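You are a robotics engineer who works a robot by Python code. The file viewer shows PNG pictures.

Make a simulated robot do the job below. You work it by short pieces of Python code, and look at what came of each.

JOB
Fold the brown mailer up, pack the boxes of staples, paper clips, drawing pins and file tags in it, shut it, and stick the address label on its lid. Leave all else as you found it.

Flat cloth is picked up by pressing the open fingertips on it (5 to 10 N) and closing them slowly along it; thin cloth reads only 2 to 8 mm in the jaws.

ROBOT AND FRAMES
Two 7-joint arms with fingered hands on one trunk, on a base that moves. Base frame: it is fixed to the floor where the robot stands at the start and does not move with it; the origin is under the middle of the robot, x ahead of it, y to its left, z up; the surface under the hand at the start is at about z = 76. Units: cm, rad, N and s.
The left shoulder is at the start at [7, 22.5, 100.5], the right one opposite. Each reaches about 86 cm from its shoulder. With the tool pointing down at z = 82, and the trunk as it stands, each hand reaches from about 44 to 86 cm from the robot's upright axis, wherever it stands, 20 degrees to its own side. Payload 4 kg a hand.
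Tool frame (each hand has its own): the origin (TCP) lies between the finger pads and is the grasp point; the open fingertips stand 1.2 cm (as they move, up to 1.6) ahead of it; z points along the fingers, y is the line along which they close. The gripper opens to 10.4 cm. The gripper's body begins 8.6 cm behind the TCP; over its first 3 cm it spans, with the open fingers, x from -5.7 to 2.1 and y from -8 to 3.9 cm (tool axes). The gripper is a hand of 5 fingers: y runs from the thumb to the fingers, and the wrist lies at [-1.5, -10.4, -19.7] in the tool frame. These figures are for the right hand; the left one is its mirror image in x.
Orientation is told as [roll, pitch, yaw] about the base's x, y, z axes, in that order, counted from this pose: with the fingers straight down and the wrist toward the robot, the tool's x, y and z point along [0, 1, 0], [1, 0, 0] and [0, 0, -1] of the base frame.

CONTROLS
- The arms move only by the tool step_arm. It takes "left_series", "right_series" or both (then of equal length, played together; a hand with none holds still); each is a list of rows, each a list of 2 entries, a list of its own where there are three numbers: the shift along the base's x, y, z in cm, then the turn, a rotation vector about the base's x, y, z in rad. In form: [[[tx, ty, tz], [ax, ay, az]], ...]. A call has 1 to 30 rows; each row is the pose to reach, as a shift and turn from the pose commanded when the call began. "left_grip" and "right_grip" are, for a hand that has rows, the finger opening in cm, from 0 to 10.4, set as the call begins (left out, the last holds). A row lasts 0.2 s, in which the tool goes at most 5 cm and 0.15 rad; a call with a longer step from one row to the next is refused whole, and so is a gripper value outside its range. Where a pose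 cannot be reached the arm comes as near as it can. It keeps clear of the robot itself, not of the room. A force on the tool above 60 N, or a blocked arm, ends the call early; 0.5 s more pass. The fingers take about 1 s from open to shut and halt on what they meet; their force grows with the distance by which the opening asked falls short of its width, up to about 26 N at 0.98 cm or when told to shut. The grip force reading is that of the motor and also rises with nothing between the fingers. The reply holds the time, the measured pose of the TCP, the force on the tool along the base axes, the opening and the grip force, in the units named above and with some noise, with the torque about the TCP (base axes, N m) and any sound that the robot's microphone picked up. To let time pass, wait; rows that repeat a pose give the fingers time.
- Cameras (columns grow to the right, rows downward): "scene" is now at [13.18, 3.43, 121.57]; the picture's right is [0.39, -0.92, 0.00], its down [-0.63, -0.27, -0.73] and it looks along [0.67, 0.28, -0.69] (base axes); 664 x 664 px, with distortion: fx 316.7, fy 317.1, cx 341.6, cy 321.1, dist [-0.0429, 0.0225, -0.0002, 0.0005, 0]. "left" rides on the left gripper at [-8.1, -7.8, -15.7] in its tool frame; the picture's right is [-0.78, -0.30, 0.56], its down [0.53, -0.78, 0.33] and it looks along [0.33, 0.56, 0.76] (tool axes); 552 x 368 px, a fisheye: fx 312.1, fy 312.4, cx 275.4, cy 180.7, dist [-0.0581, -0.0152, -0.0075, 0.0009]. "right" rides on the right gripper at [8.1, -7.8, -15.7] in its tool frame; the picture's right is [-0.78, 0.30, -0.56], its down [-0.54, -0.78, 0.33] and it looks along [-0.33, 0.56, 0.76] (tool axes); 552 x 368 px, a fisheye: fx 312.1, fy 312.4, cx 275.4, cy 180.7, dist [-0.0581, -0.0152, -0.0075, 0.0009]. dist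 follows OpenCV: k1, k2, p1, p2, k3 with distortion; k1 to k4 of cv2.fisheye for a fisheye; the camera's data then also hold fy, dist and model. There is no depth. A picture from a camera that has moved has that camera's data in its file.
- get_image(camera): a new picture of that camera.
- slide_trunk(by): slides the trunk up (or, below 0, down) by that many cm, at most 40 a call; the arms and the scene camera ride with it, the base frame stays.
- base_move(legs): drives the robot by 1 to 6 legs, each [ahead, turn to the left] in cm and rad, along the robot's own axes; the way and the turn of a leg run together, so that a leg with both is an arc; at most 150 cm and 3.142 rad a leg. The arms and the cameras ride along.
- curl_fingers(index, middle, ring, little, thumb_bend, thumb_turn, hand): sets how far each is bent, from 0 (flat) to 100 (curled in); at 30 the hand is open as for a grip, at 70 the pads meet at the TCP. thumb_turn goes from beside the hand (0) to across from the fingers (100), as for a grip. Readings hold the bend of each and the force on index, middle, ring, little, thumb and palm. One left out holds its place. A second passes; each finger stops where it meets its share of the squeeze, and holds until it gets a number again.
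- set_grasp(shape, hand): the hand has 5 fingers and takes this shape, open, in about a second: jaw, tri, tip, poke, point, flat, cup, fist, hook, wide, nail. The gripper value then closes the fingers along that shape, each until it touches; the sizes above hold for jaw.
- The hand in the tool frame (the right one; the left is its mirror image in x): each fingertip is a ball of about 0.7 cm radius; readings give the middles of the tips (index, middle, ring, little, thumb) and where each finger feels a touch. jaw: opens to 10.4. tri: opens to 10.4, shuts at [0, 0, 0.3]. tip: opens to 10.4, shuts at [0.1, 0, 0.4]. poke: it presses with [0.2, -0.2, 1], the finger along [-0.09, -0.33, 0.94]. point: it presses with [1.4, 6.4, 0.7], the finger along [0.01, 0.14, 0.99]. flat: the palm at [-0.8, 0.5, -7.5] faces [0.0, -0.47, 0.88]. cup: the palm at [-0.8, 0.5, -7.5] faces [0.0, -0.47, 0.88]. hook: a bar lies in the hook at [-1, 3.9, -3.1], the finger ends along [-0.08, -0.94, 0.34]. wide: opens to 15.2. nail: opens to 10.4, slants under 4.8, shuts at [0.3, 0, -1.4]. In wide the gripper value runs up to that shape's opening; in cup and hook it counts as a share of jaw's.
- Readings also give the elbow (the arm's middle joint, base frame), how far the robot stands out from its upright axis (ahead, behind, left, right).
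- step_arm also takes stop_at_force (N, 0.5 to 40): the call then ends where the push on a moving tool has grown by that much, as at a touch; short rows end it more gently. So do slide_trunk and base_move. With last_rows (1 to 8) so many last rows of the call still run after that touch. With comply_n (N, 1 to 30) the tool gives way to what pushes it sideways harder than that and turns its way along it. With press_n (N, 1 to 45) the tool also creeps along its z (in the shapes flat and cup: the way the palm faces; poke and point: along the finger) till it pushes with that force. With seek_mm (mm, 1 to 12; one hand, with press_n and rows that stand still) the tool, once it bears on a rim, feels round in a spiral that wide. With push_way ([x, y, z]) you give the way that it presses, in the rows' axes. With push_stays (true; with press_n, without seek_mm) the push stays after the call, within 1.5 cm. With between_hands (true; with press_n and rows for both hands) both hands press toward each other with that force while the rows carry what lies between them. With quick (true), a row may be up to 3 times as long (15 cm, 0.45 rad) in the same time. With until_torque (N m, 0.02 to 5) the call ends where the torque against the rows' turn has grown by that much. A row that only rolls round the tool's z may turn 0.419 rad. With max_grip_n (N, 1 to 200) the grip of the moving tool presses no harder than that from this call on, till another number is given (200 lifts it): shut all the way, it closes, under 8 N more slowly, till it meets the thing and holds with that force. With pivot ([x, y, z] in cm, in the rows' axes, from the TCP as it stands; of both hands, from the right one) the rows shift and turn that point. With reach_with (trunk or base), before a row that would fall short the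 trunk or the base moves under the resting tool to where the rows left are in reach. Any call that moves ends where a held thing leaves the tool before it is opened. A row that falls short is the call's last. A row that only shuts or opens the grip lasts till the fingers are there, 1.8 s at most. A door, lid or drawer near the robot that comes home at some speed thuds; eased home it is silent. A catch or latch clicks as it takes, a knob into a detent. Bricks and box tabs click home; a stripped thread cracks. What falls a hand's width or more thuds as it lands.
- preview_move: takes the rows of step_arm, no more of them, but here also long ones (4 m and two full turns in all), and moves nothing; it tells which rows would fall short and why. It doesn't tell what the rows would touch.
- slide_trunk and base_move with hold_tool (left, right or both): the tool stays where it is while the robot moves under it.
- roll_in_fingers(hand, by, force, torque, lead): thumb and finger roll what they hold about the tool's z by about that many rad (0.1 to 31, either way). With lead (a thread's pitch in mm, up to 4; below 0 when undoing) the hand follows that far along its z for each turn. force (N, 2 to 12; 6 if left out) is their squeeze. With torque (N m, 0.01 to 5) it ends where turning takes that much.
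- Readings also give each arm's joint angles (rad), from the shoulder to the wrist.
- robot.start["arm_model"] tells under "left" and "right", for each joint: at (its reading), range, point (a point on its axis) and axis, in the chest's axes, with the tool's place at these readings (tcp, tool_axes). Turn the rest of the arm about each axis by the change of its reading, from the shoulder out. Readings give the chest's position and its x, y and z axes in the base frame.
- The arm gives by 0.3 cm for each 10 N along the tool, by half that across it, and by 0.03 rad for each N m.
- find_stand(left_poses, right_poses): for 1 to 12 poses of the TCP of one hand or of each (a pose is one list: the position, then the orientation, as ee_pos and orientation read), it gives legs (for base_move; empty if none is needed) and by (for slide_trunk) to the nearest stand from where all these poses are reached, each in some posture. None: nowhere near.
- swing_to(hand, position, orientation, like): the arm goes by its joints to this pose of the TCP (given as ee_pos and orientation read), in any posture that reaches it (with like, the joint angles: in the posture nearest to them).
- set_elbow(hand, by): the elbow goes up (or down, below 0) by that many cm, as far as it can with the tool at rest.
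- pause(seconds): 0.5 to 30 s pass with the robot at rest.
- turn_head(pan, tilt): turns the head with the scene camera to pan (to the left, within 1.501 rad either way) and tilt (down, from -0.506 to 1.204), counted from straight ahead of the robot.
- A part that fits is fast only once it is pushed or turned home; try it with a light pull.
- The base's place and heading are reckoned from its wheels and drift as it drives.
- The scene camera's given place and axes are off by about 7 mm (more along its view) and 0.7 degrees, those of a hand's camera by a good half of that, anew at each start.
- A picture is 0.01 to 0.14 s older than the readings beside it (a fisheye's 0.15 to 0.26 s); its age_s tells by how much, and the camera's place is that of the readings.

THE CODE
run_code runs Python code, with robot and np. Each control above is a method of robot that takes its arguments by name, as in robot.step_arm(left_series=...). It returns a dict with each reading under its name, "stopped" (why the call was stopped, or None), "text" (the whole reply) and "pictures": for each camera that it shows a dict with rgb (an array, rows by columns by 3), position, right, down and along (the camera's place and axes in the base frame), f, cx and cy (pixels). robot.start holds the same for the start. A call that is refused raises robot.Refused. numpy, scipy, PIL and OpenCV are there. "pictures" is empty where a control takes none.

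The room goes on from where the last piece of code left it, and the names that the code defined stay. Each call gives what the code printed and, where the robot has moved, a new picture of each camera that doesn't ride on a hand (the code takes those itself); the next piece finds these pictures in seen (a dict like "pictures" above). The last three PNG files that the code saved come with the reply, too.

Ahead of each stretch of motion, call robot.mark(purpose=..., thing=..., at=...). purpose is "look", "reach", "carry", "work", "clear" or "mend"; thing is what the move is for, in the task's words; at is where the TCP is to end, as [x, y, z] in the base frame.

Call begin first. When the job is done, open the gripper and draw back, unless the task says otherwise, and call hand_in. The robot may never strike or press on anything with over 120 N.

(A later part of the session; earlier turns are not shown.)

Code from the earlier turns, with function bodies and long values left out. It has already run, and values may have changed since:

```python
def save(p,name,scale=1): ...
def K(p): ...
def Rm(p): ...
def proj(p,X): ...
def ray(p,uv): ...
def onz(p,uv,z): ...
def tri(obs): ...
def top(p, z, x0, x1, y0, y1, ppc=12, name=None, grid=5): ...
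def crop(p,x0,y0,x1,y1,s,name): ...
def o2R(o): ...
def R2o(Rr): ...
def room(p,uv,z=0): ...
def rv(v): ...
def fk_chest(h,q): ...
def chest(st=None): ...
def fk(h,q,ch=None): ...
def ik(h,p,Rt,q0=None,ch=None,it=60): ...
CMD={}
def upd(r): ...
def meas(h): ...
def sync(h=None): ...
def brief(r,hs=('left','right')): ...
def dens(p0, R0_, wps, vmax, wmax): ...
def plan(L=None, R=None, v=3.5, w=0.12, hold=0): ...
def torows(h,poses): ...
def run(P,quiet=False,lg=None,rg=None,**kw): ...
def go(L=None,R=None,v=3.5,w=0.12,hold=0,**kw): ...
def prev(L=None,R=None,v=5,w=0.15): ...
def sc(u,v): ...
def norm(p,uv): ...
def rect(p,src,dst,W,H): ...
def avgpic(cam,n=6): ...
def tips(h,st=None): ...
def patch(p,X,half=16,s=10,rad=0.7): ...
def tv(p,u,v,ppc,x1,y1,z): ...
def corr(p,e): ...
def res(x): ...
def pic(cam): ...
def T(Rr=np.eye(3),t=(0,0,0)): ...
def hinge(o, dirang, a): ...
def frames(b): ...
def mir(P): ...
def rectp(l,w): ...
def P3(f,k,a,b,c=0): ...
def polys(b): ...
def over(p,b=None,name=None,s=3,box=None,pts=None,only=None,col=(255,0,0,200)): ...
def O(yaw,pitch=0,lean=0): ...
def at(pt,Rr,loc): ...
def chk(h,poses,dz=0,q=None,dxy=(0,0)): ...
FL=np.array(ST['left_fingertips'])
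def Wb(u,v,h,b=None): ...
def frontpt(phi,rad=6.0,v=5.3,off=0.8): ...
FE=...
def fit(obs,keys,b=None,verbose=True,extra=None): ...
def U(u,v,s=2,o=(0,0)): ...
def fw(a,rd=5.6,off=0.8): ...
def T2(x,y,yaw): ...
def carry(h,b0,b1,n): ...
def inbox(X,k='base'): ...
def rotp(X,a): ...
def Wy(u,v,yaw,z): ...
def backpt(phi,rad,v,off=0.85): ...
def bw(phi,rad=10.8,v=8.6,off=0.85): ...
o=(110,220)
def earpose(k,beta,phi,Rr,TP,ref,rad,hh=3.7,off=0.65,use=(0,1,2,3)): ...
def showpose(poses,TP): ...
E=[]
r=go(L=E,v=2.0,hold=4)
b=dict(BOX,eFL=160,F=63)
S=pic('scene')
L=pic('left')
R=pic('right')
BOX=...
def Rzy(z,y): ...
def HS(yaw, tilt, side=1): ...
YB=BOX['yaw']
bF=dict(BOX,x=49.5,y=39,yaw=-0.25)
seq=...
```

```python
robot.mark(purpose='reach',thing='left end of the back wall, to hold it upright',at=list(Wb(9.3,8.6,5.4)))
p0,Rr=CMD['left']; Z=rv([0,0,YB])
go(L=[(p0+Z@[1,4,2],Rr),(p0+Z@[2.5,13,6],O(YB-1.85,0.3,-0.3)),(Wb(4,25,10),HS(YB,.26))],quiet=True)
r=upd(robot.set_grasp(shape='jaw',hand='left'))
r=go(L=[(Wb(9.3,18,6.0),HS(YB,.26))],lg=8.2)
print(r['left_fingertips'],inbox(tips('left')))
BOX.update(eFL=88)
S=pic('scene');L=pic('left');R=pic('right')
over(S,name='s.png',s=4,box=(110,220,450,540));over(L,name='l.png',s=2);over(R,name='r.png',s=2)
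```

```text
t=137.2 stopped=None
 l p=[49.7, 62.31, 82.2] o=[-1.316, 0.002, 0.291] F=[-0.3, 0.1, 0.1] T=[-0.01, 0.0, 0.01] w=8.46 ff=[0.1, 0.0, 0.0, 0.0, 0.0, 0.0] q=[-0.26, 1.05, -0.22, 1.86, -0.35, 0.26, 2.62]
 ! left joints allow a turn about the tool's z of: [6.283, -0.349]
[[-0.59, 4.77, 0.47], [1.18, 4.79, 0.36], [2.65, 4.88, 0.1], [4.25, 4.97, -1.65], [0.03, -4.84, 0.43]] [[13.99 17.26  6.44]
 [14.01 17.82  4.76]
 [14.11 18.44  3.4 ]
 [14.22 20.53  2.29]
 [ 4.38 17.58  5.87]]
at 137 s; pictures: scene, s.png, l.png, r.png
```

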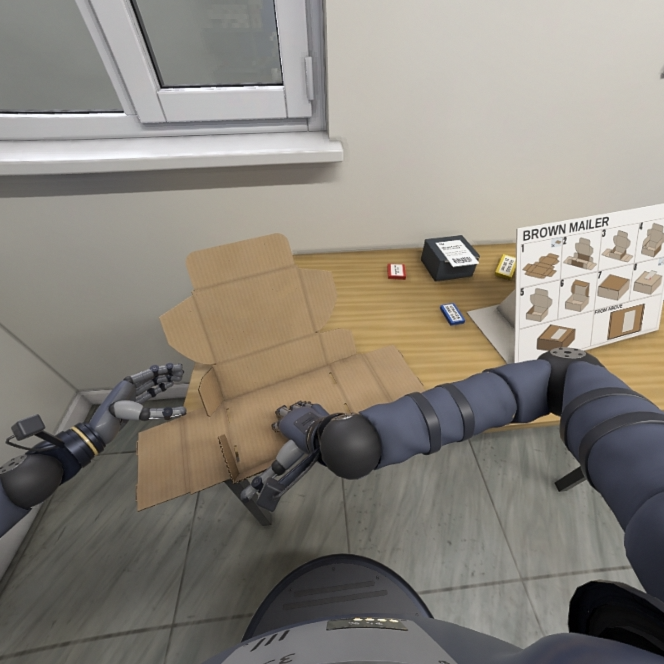

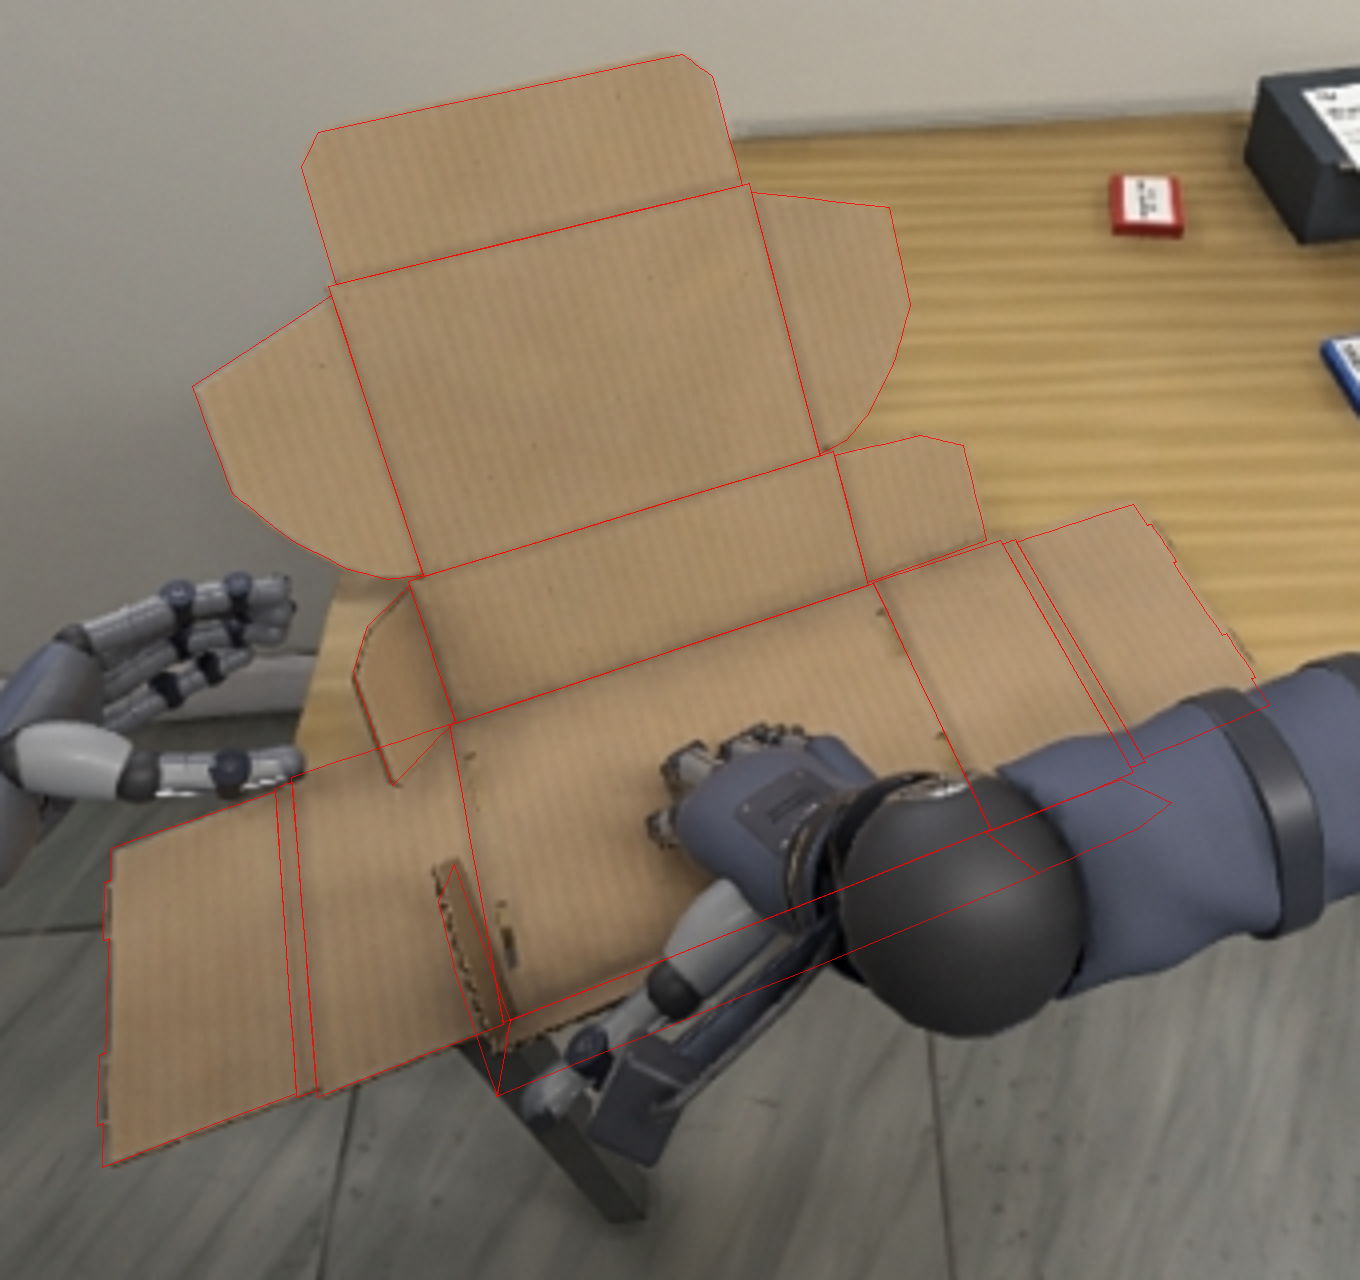

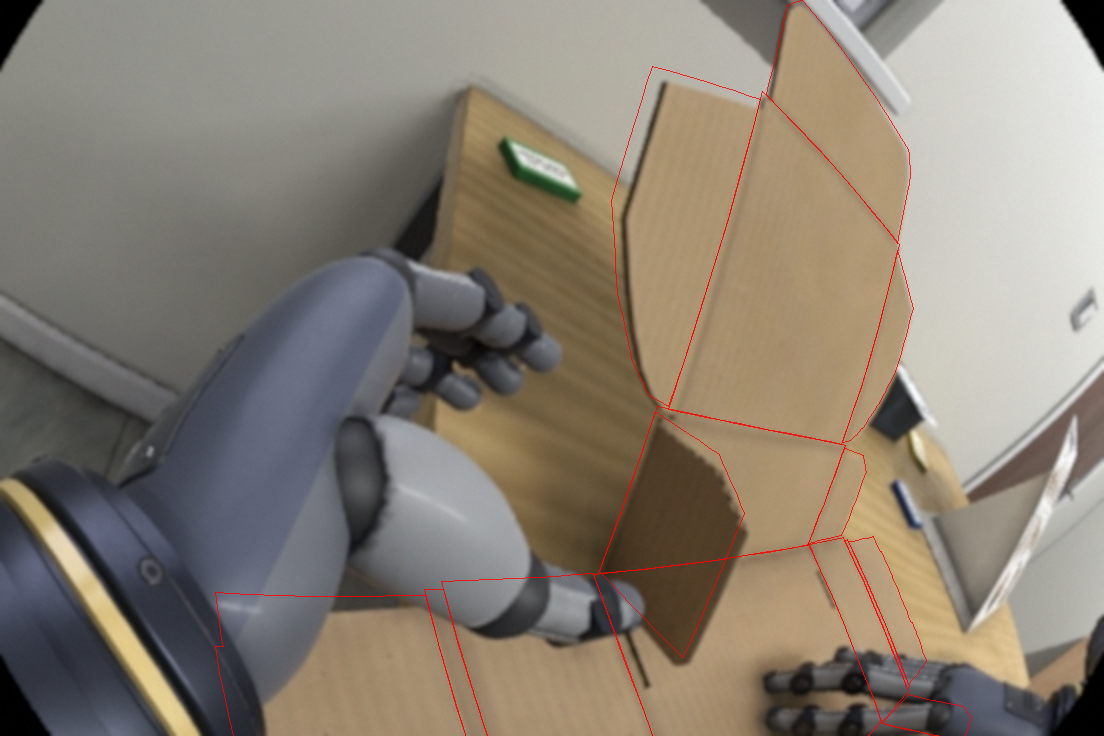

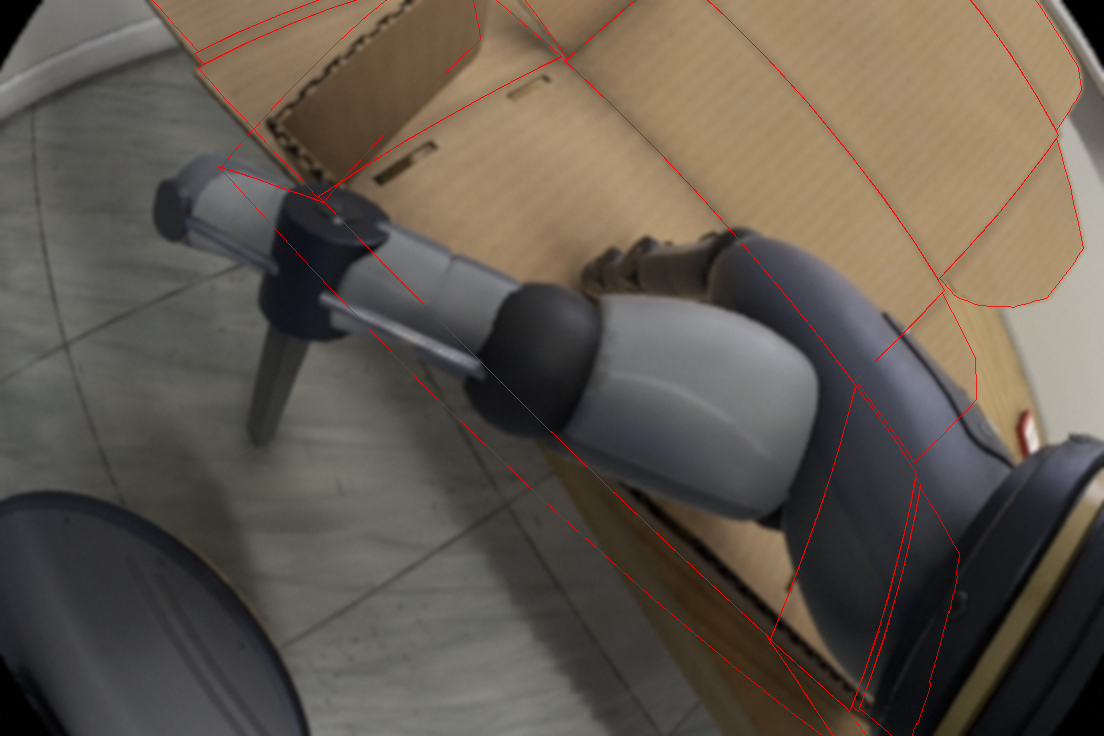

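```python
print(BOX); print(CMD); print(FE.keys() if hasattr(FE,'keys') else FE)
S=pic('scene'); over(S,name='s.png',s=4,box=(110,220,450,540))
save(pic('left'),'l.png',2); save(pic('right'),'r.png',2)
```

```text
{'x': 46.25990503100808, 'y': 42.442693173677, 'yaw': 0.30381162752463475, 'z': 76.2, 'F': 49.40343676272545, 'B': 52.01655046330896, 'eFL': 88, 'eFR': 0, 'eBL': 70.52676456257943, 'eBR': 0, 'L': 0, 'L1': 0, 'L2': 0, 'R': 0, 'R1': 0, 'R2': 0, 'lid': 0.9026135913949224, 'tuck': 0, 'dL': 2.5406190274490466, 'dR': 0}
{'left': (array([49.74912434, 62.40053245, 82.3       ]), array([[-7.69080734e-02,  9.54203139e-01,  2.89104683e-01],
       [ 2.45307070e-01,  2.99159438e-01, -9.22132351e-01],
       [-9.66389978e-01,  2.48183851e-17, -2.57080552e-01]])), 'right': (array([37.63, 39.89, 76.7 ]), array([[-0.53851261,  0.84126627, -0.04769935],
       [ 0.84011074,  0.54041288,  0.04656028],
       [ 0.06494693, -0.01499944, -0.99777598]]))}
dict_keys(['sLB', 'sLF', 'sRB', 'sRF', 'bl', 'br', 'fl', 'fr', 'hl', 'hr', 'll', 'lr', 'ilf', 'ilb', 'irf', 'irb', 'Ftl', 'Ftr', 'nl', 'nr'])
at 137 s; pictures: s.png, l.png, r.png
```

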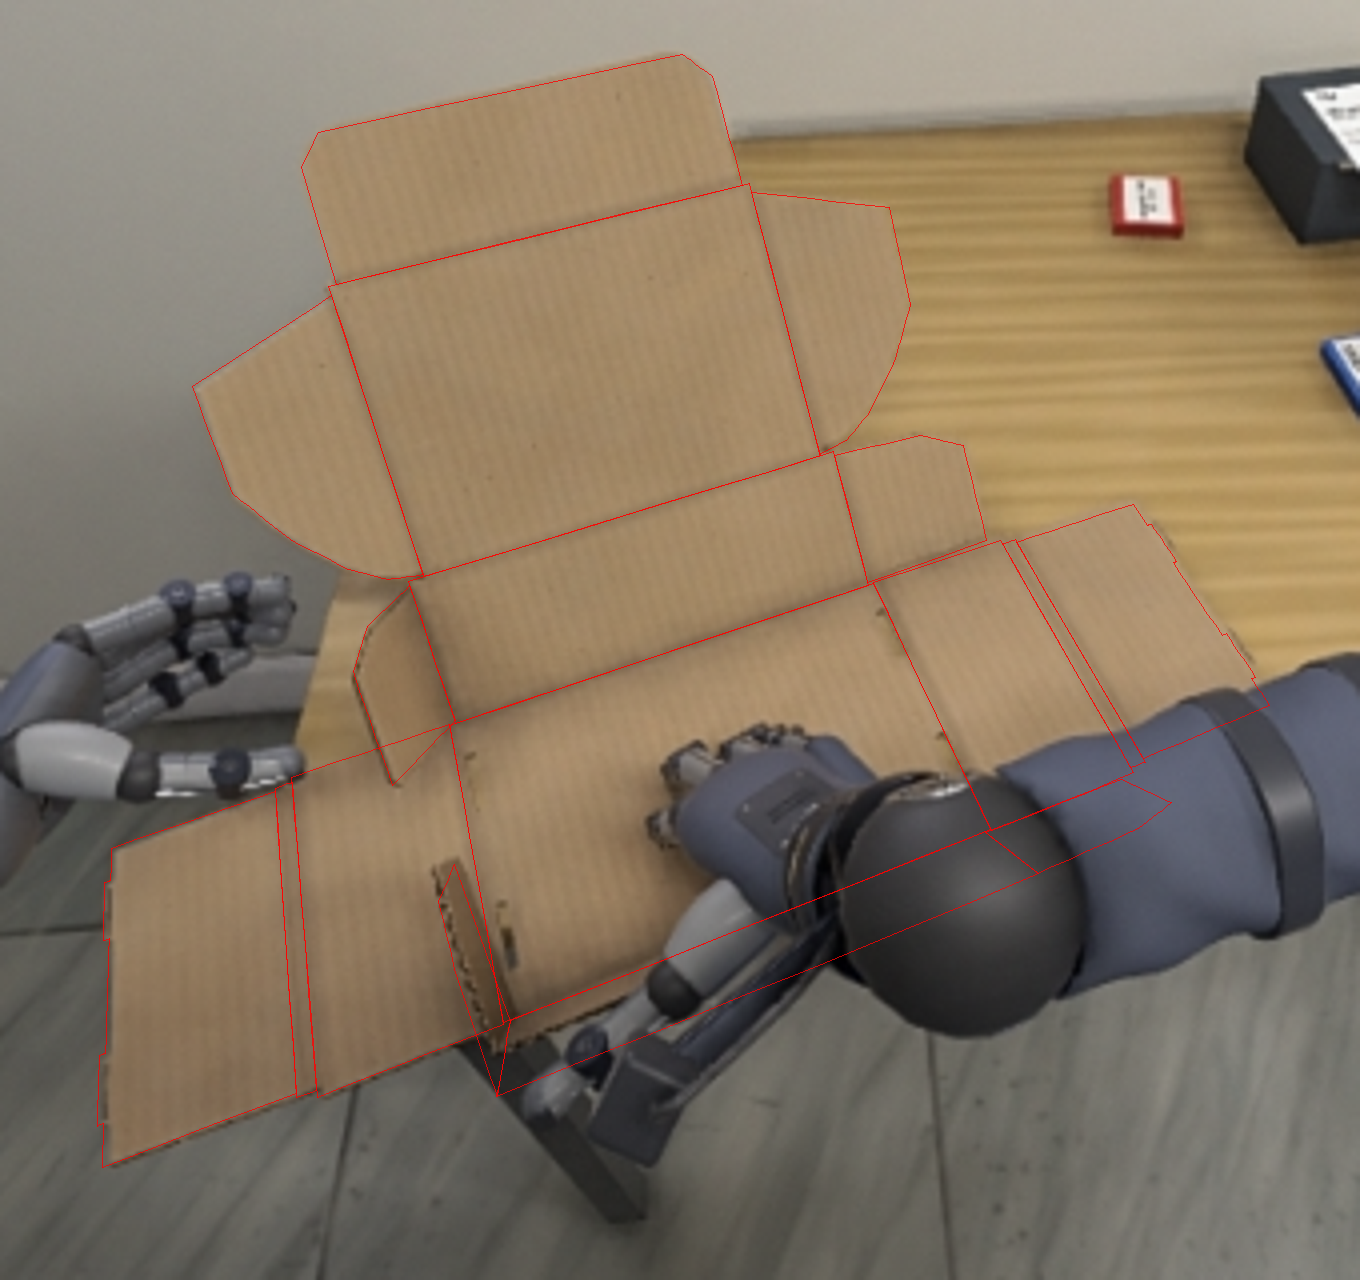

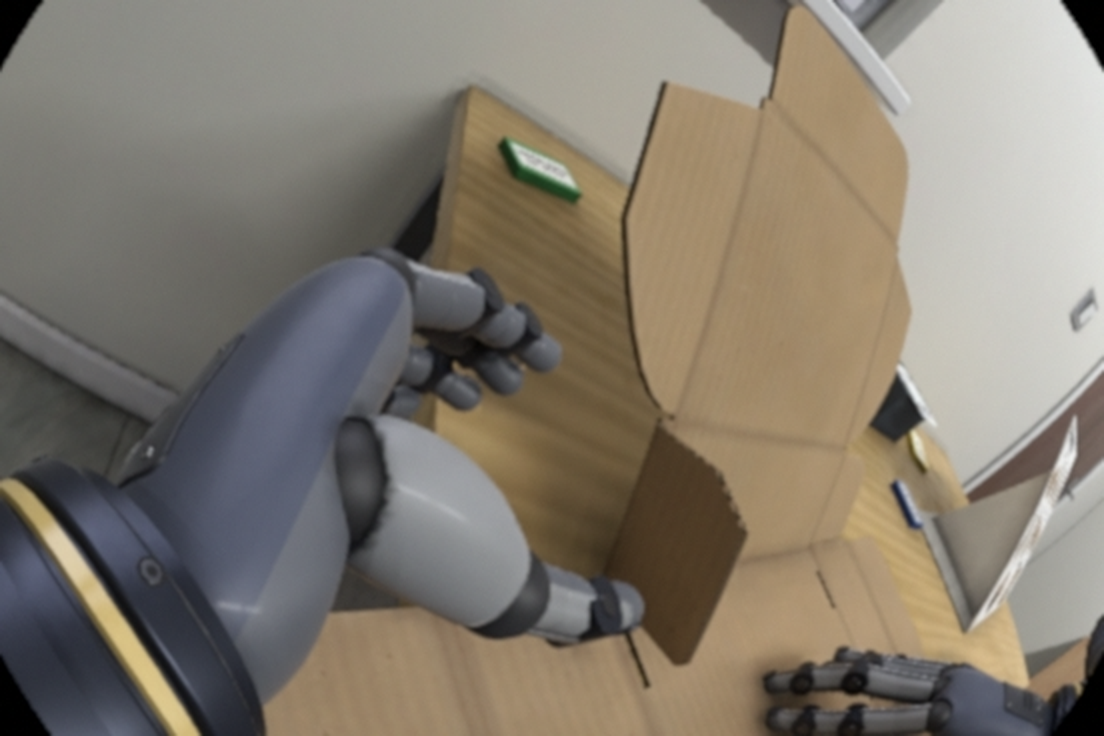

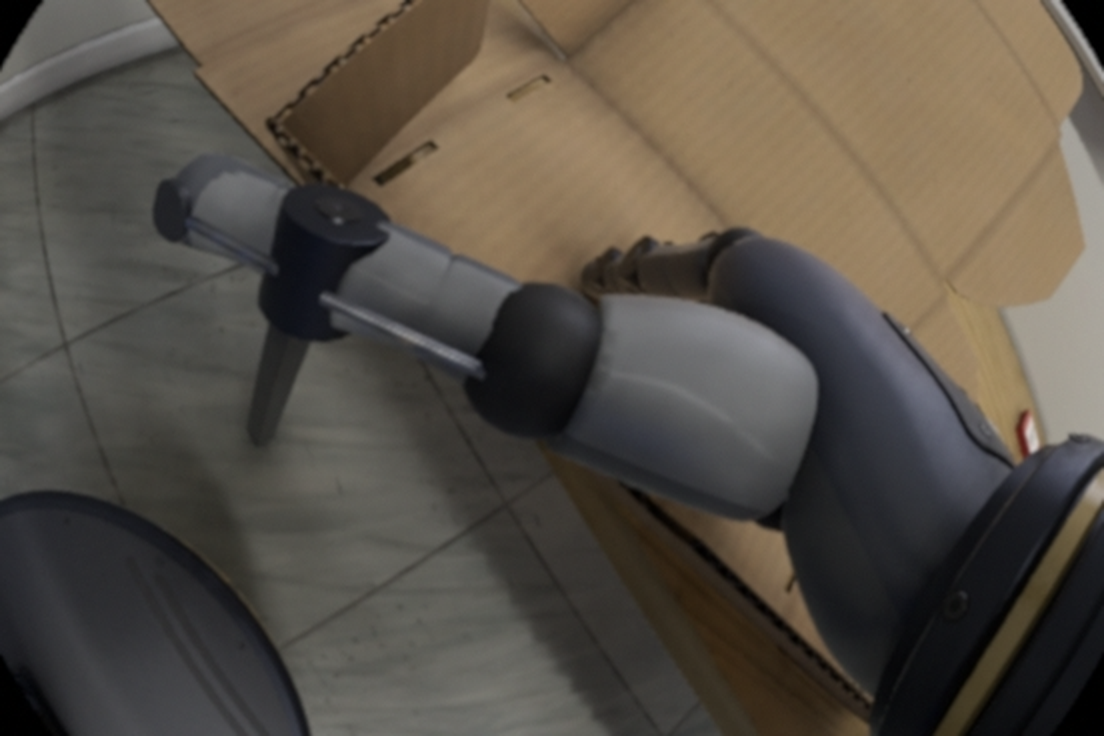

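```python
BOX['F']=62
YB=BOX['yaw']; Rh=HS(YB,0.26)
path=[(Wb(9.4,13.5,5.5),Rh),(Wb(9.2,8.6,5.4),Rh)]
t=prev(L=path+[(Wb(7.4,8.2,5.4),Rh)])
robot.mark(purpose='work',thing='back-left ear and back wall of the mailer',at=list(Wb(7.4,8.2,5.4).round(1)))
if 'short' not in t:
    r=go(L=path,v=2.0)
    print(inbox(tips('left')))
    S=pic('scene'); over(S,name='s.png',s=4,box=(110,220,450,540)); save(pic('left'),'l.png',2)
```

```text
every row is in reach
left fingertips at the last pose, as now bent (base frame): [[55.7, 53.3, 82.1], [55.6, 53.7, 80.5], [55.4, 54.4, 79.0], [54.9, 56.4, 77.9], [46.5, 50.6, 81.6]]
t=138.9 stopped=None
 l p=[52.5, 53.23, 81.53] o=[-1.316, 0.002, 0.293] F=[-0.4, 1.8, -1.2] T=[-0.04, 0.0, -0.02] w=8.26 ff=[0.7, 0.0, 0.0, 0.0, 0.5, 0.0] q=[0.05, 0.96, -0.59, 1.9, -0.38, 0.01, 2.61]
 ! left joints allow a turn about the tool's z of: [6.283, -3.316]
[[13.95  7.77  5.77]
 [13.97  8.32  4.09]
 [14.06  8.94  2.73]
 [14.17 11.04  1.62]
 [ 4.24  8.17  5.28]]
at 139 s; pictures: scene, s.png, l.png
```

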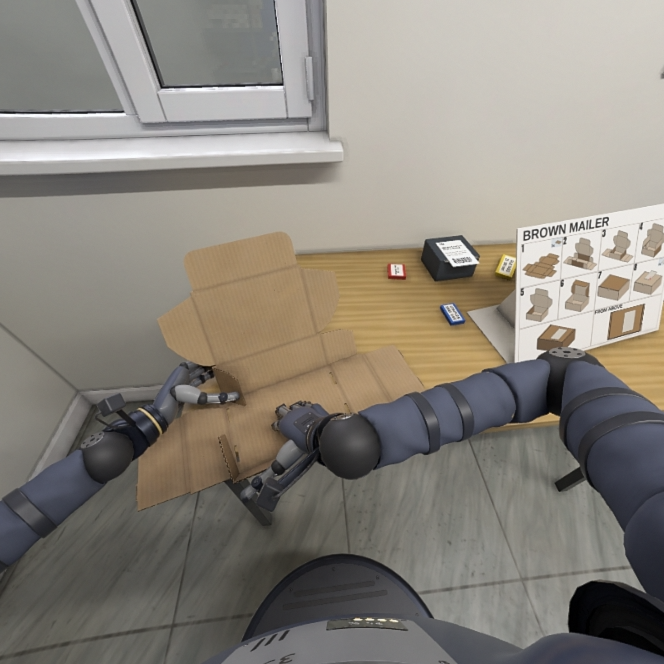

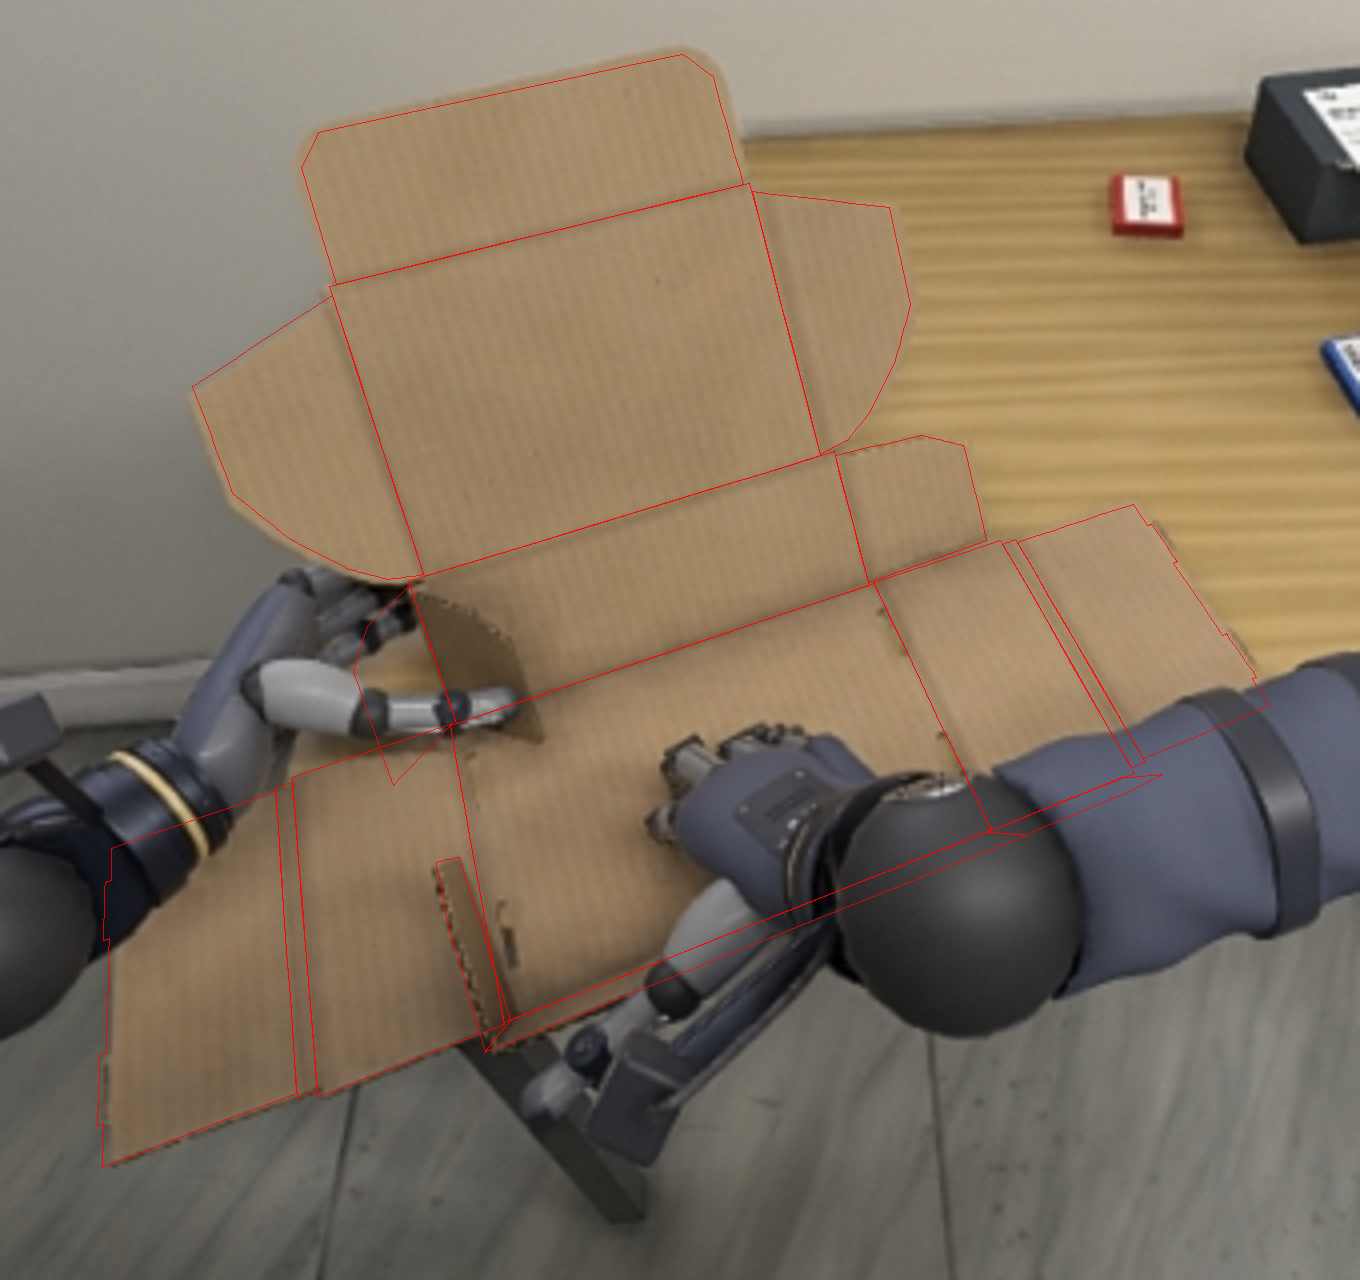

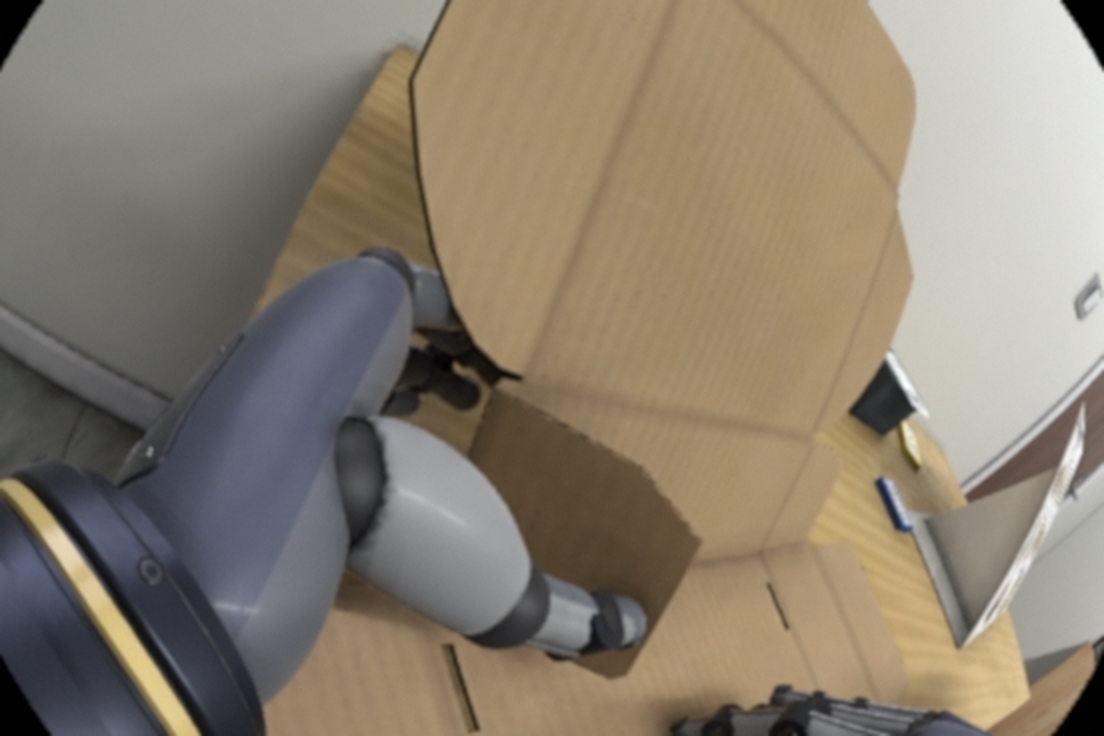

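```python
r=go(L=[(Wb(7.5,7.9,5.4),Rh)],v=0.35,hold=2,lg=0,max_grip_n=15)
print(inbox(tips('left')))
BOX['B']=90; BOX['eBL']=175
S=pic('scene'); over(S,name='s.png',s=4,box=(110,160,450,540)); save(pic('left'),'l.png',2); brief(r)
```

```text
t=141.1 stopped=None
 l p=[51.14, 52.03, 81.59] o=[-1.314, 0.002, 0.293] F=[1.3, 0.0, 0.0] T=[-0.01, -0.03, 0.03] w=6.33 ff=[0.0, 1.4, 0.1, 0.0, 0.5, 0.0] q=[0.01, 0.96, -0.58, 1.95, -0.39, -0.03, 2.59]
 ! left joints allow a turn about the tool's z of: [6.283, -3.316]
[[11.97  7.    5.79]
 [ 9.79  7.62  4.21]
 [10.77  8.17  2.74]
 [10.78  9.92  1.59]
 [ 3.78  7.32  5.26]]
t=141.1 stopped=None
 l p=[51.14, 52.03, 81.59] o=[-1.314, 0.002, 0.293] F=[1.3, 0.0, 0.0] T=[-0.01, -0.03, 0.03] w=6.33 ff=[0.0, 1.4, 0.1, 0.0, 0.5, 0.0] q=[0.01, 0.96, -0.58, 1.95, -0.39, -0.03, 2.59]
 r p=[37.79, 40.09, 76.64] o=[0.061, 0.014, 0.575] F=[0.1, -1.2, 15.3] T=[0.27, -1.18, -0.1] w=14.08 ff=[1.5, 1.4, 12.4, 0.0, 0.0, 0.1] q=[1.03, 0.43, -1.68, 2.2, 0.4, -1.35, 1.31]
 ! left joints allow a turn about the tool's z of: [6.283, -3.316]
at 142 s; pictures: scene, s.png, l.png
```

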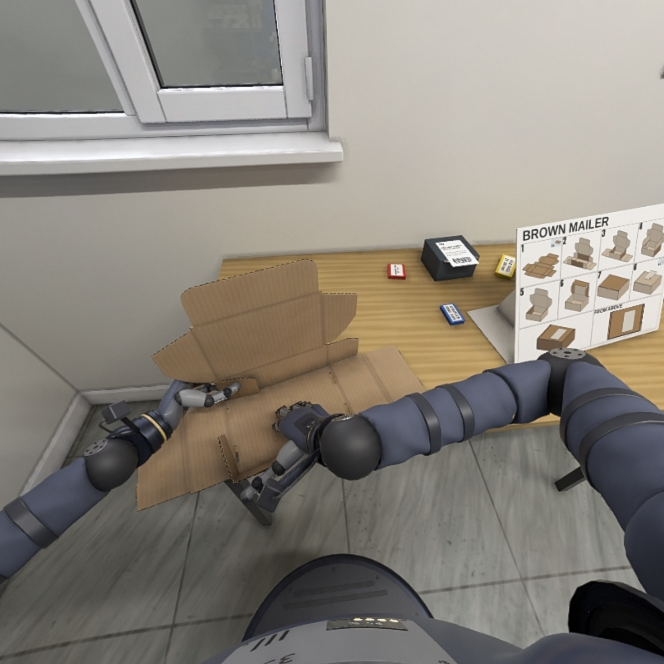

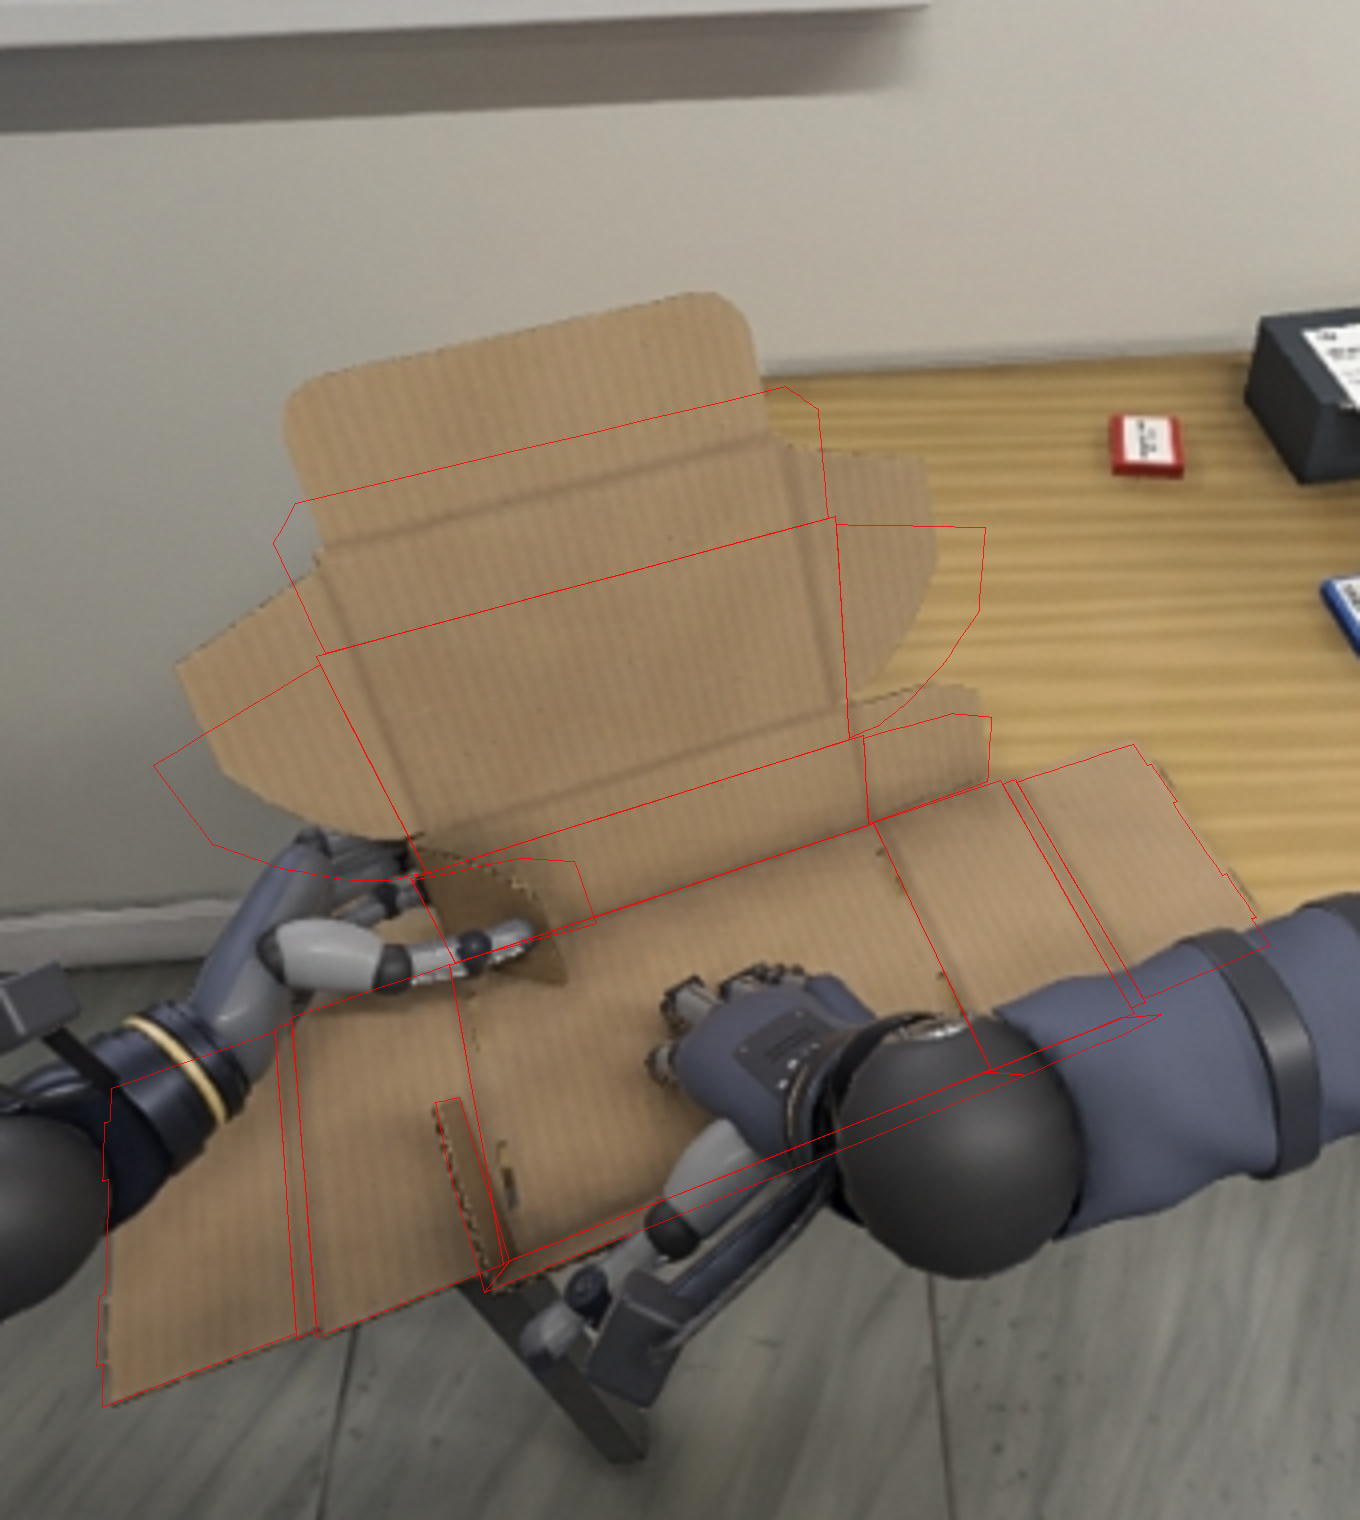

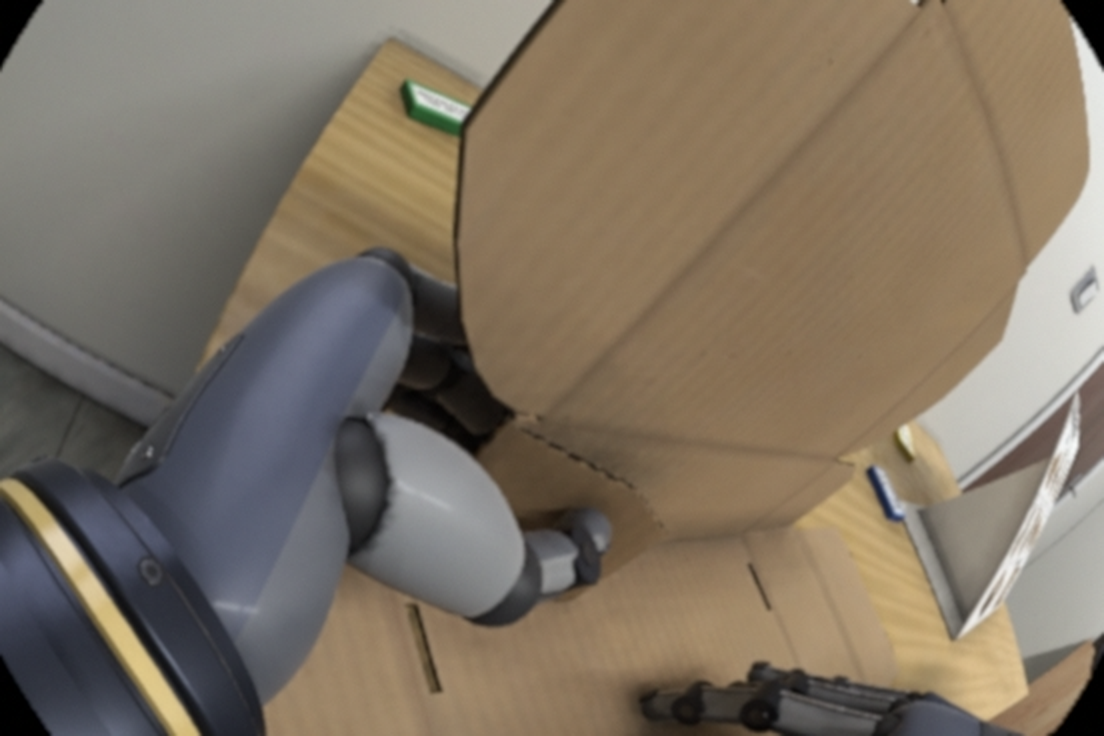

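```python
r=upd(robot.pause(seconds=0.5)); brief(r); print(inbox(tips('left')), r['left_grip_force'], r['left_bend'])
S=pic('scene'); over(S,name='s.png',s=4,box=(110,200,450,540)); save(pic('left'),'l.png',2)
```

```text
t=142.3 stopped=None
 l p=[51.27, 52.14, 81.91] o=[-1.315, -0.006, 0.297] F=[2.4, 4.2, 4.8] T=[0.08, -0.14, -0.02] w=1.27 ff=[0.0, 11.5, 0.0, 0.0, 7.9, 0.0] q=[0.01, 0.96, -0.58, 1.96, -0.39, -0.03, 2.59]
 r p=[37.76, 40.06, 76.54] o=[0.061, 0.014, 0.575] F=[-2.0, -1.5, 15.1] T=[0.25, -1.31, -0.12] w=14.18 ff=[0.9, 0.1, 14.7, 0.0, 0.0, 0.0] q=[1.03, 0.43, -1.68, 2.2, 0.39, -1.35, 1.31]
[[ 9.1   7.32  6.17]
 [ 7.82  7.59  4.41]
 [ 8.43  8.53  3.05]
 [ 8.64 10.01  1.82]
 [ 6.07  7.65  5.52]] 15.5 [67.0, 71.0, 70.0, 70.0, 62.0, 100.0]
at 142 s; pictures: scene, s.png, l.png
```

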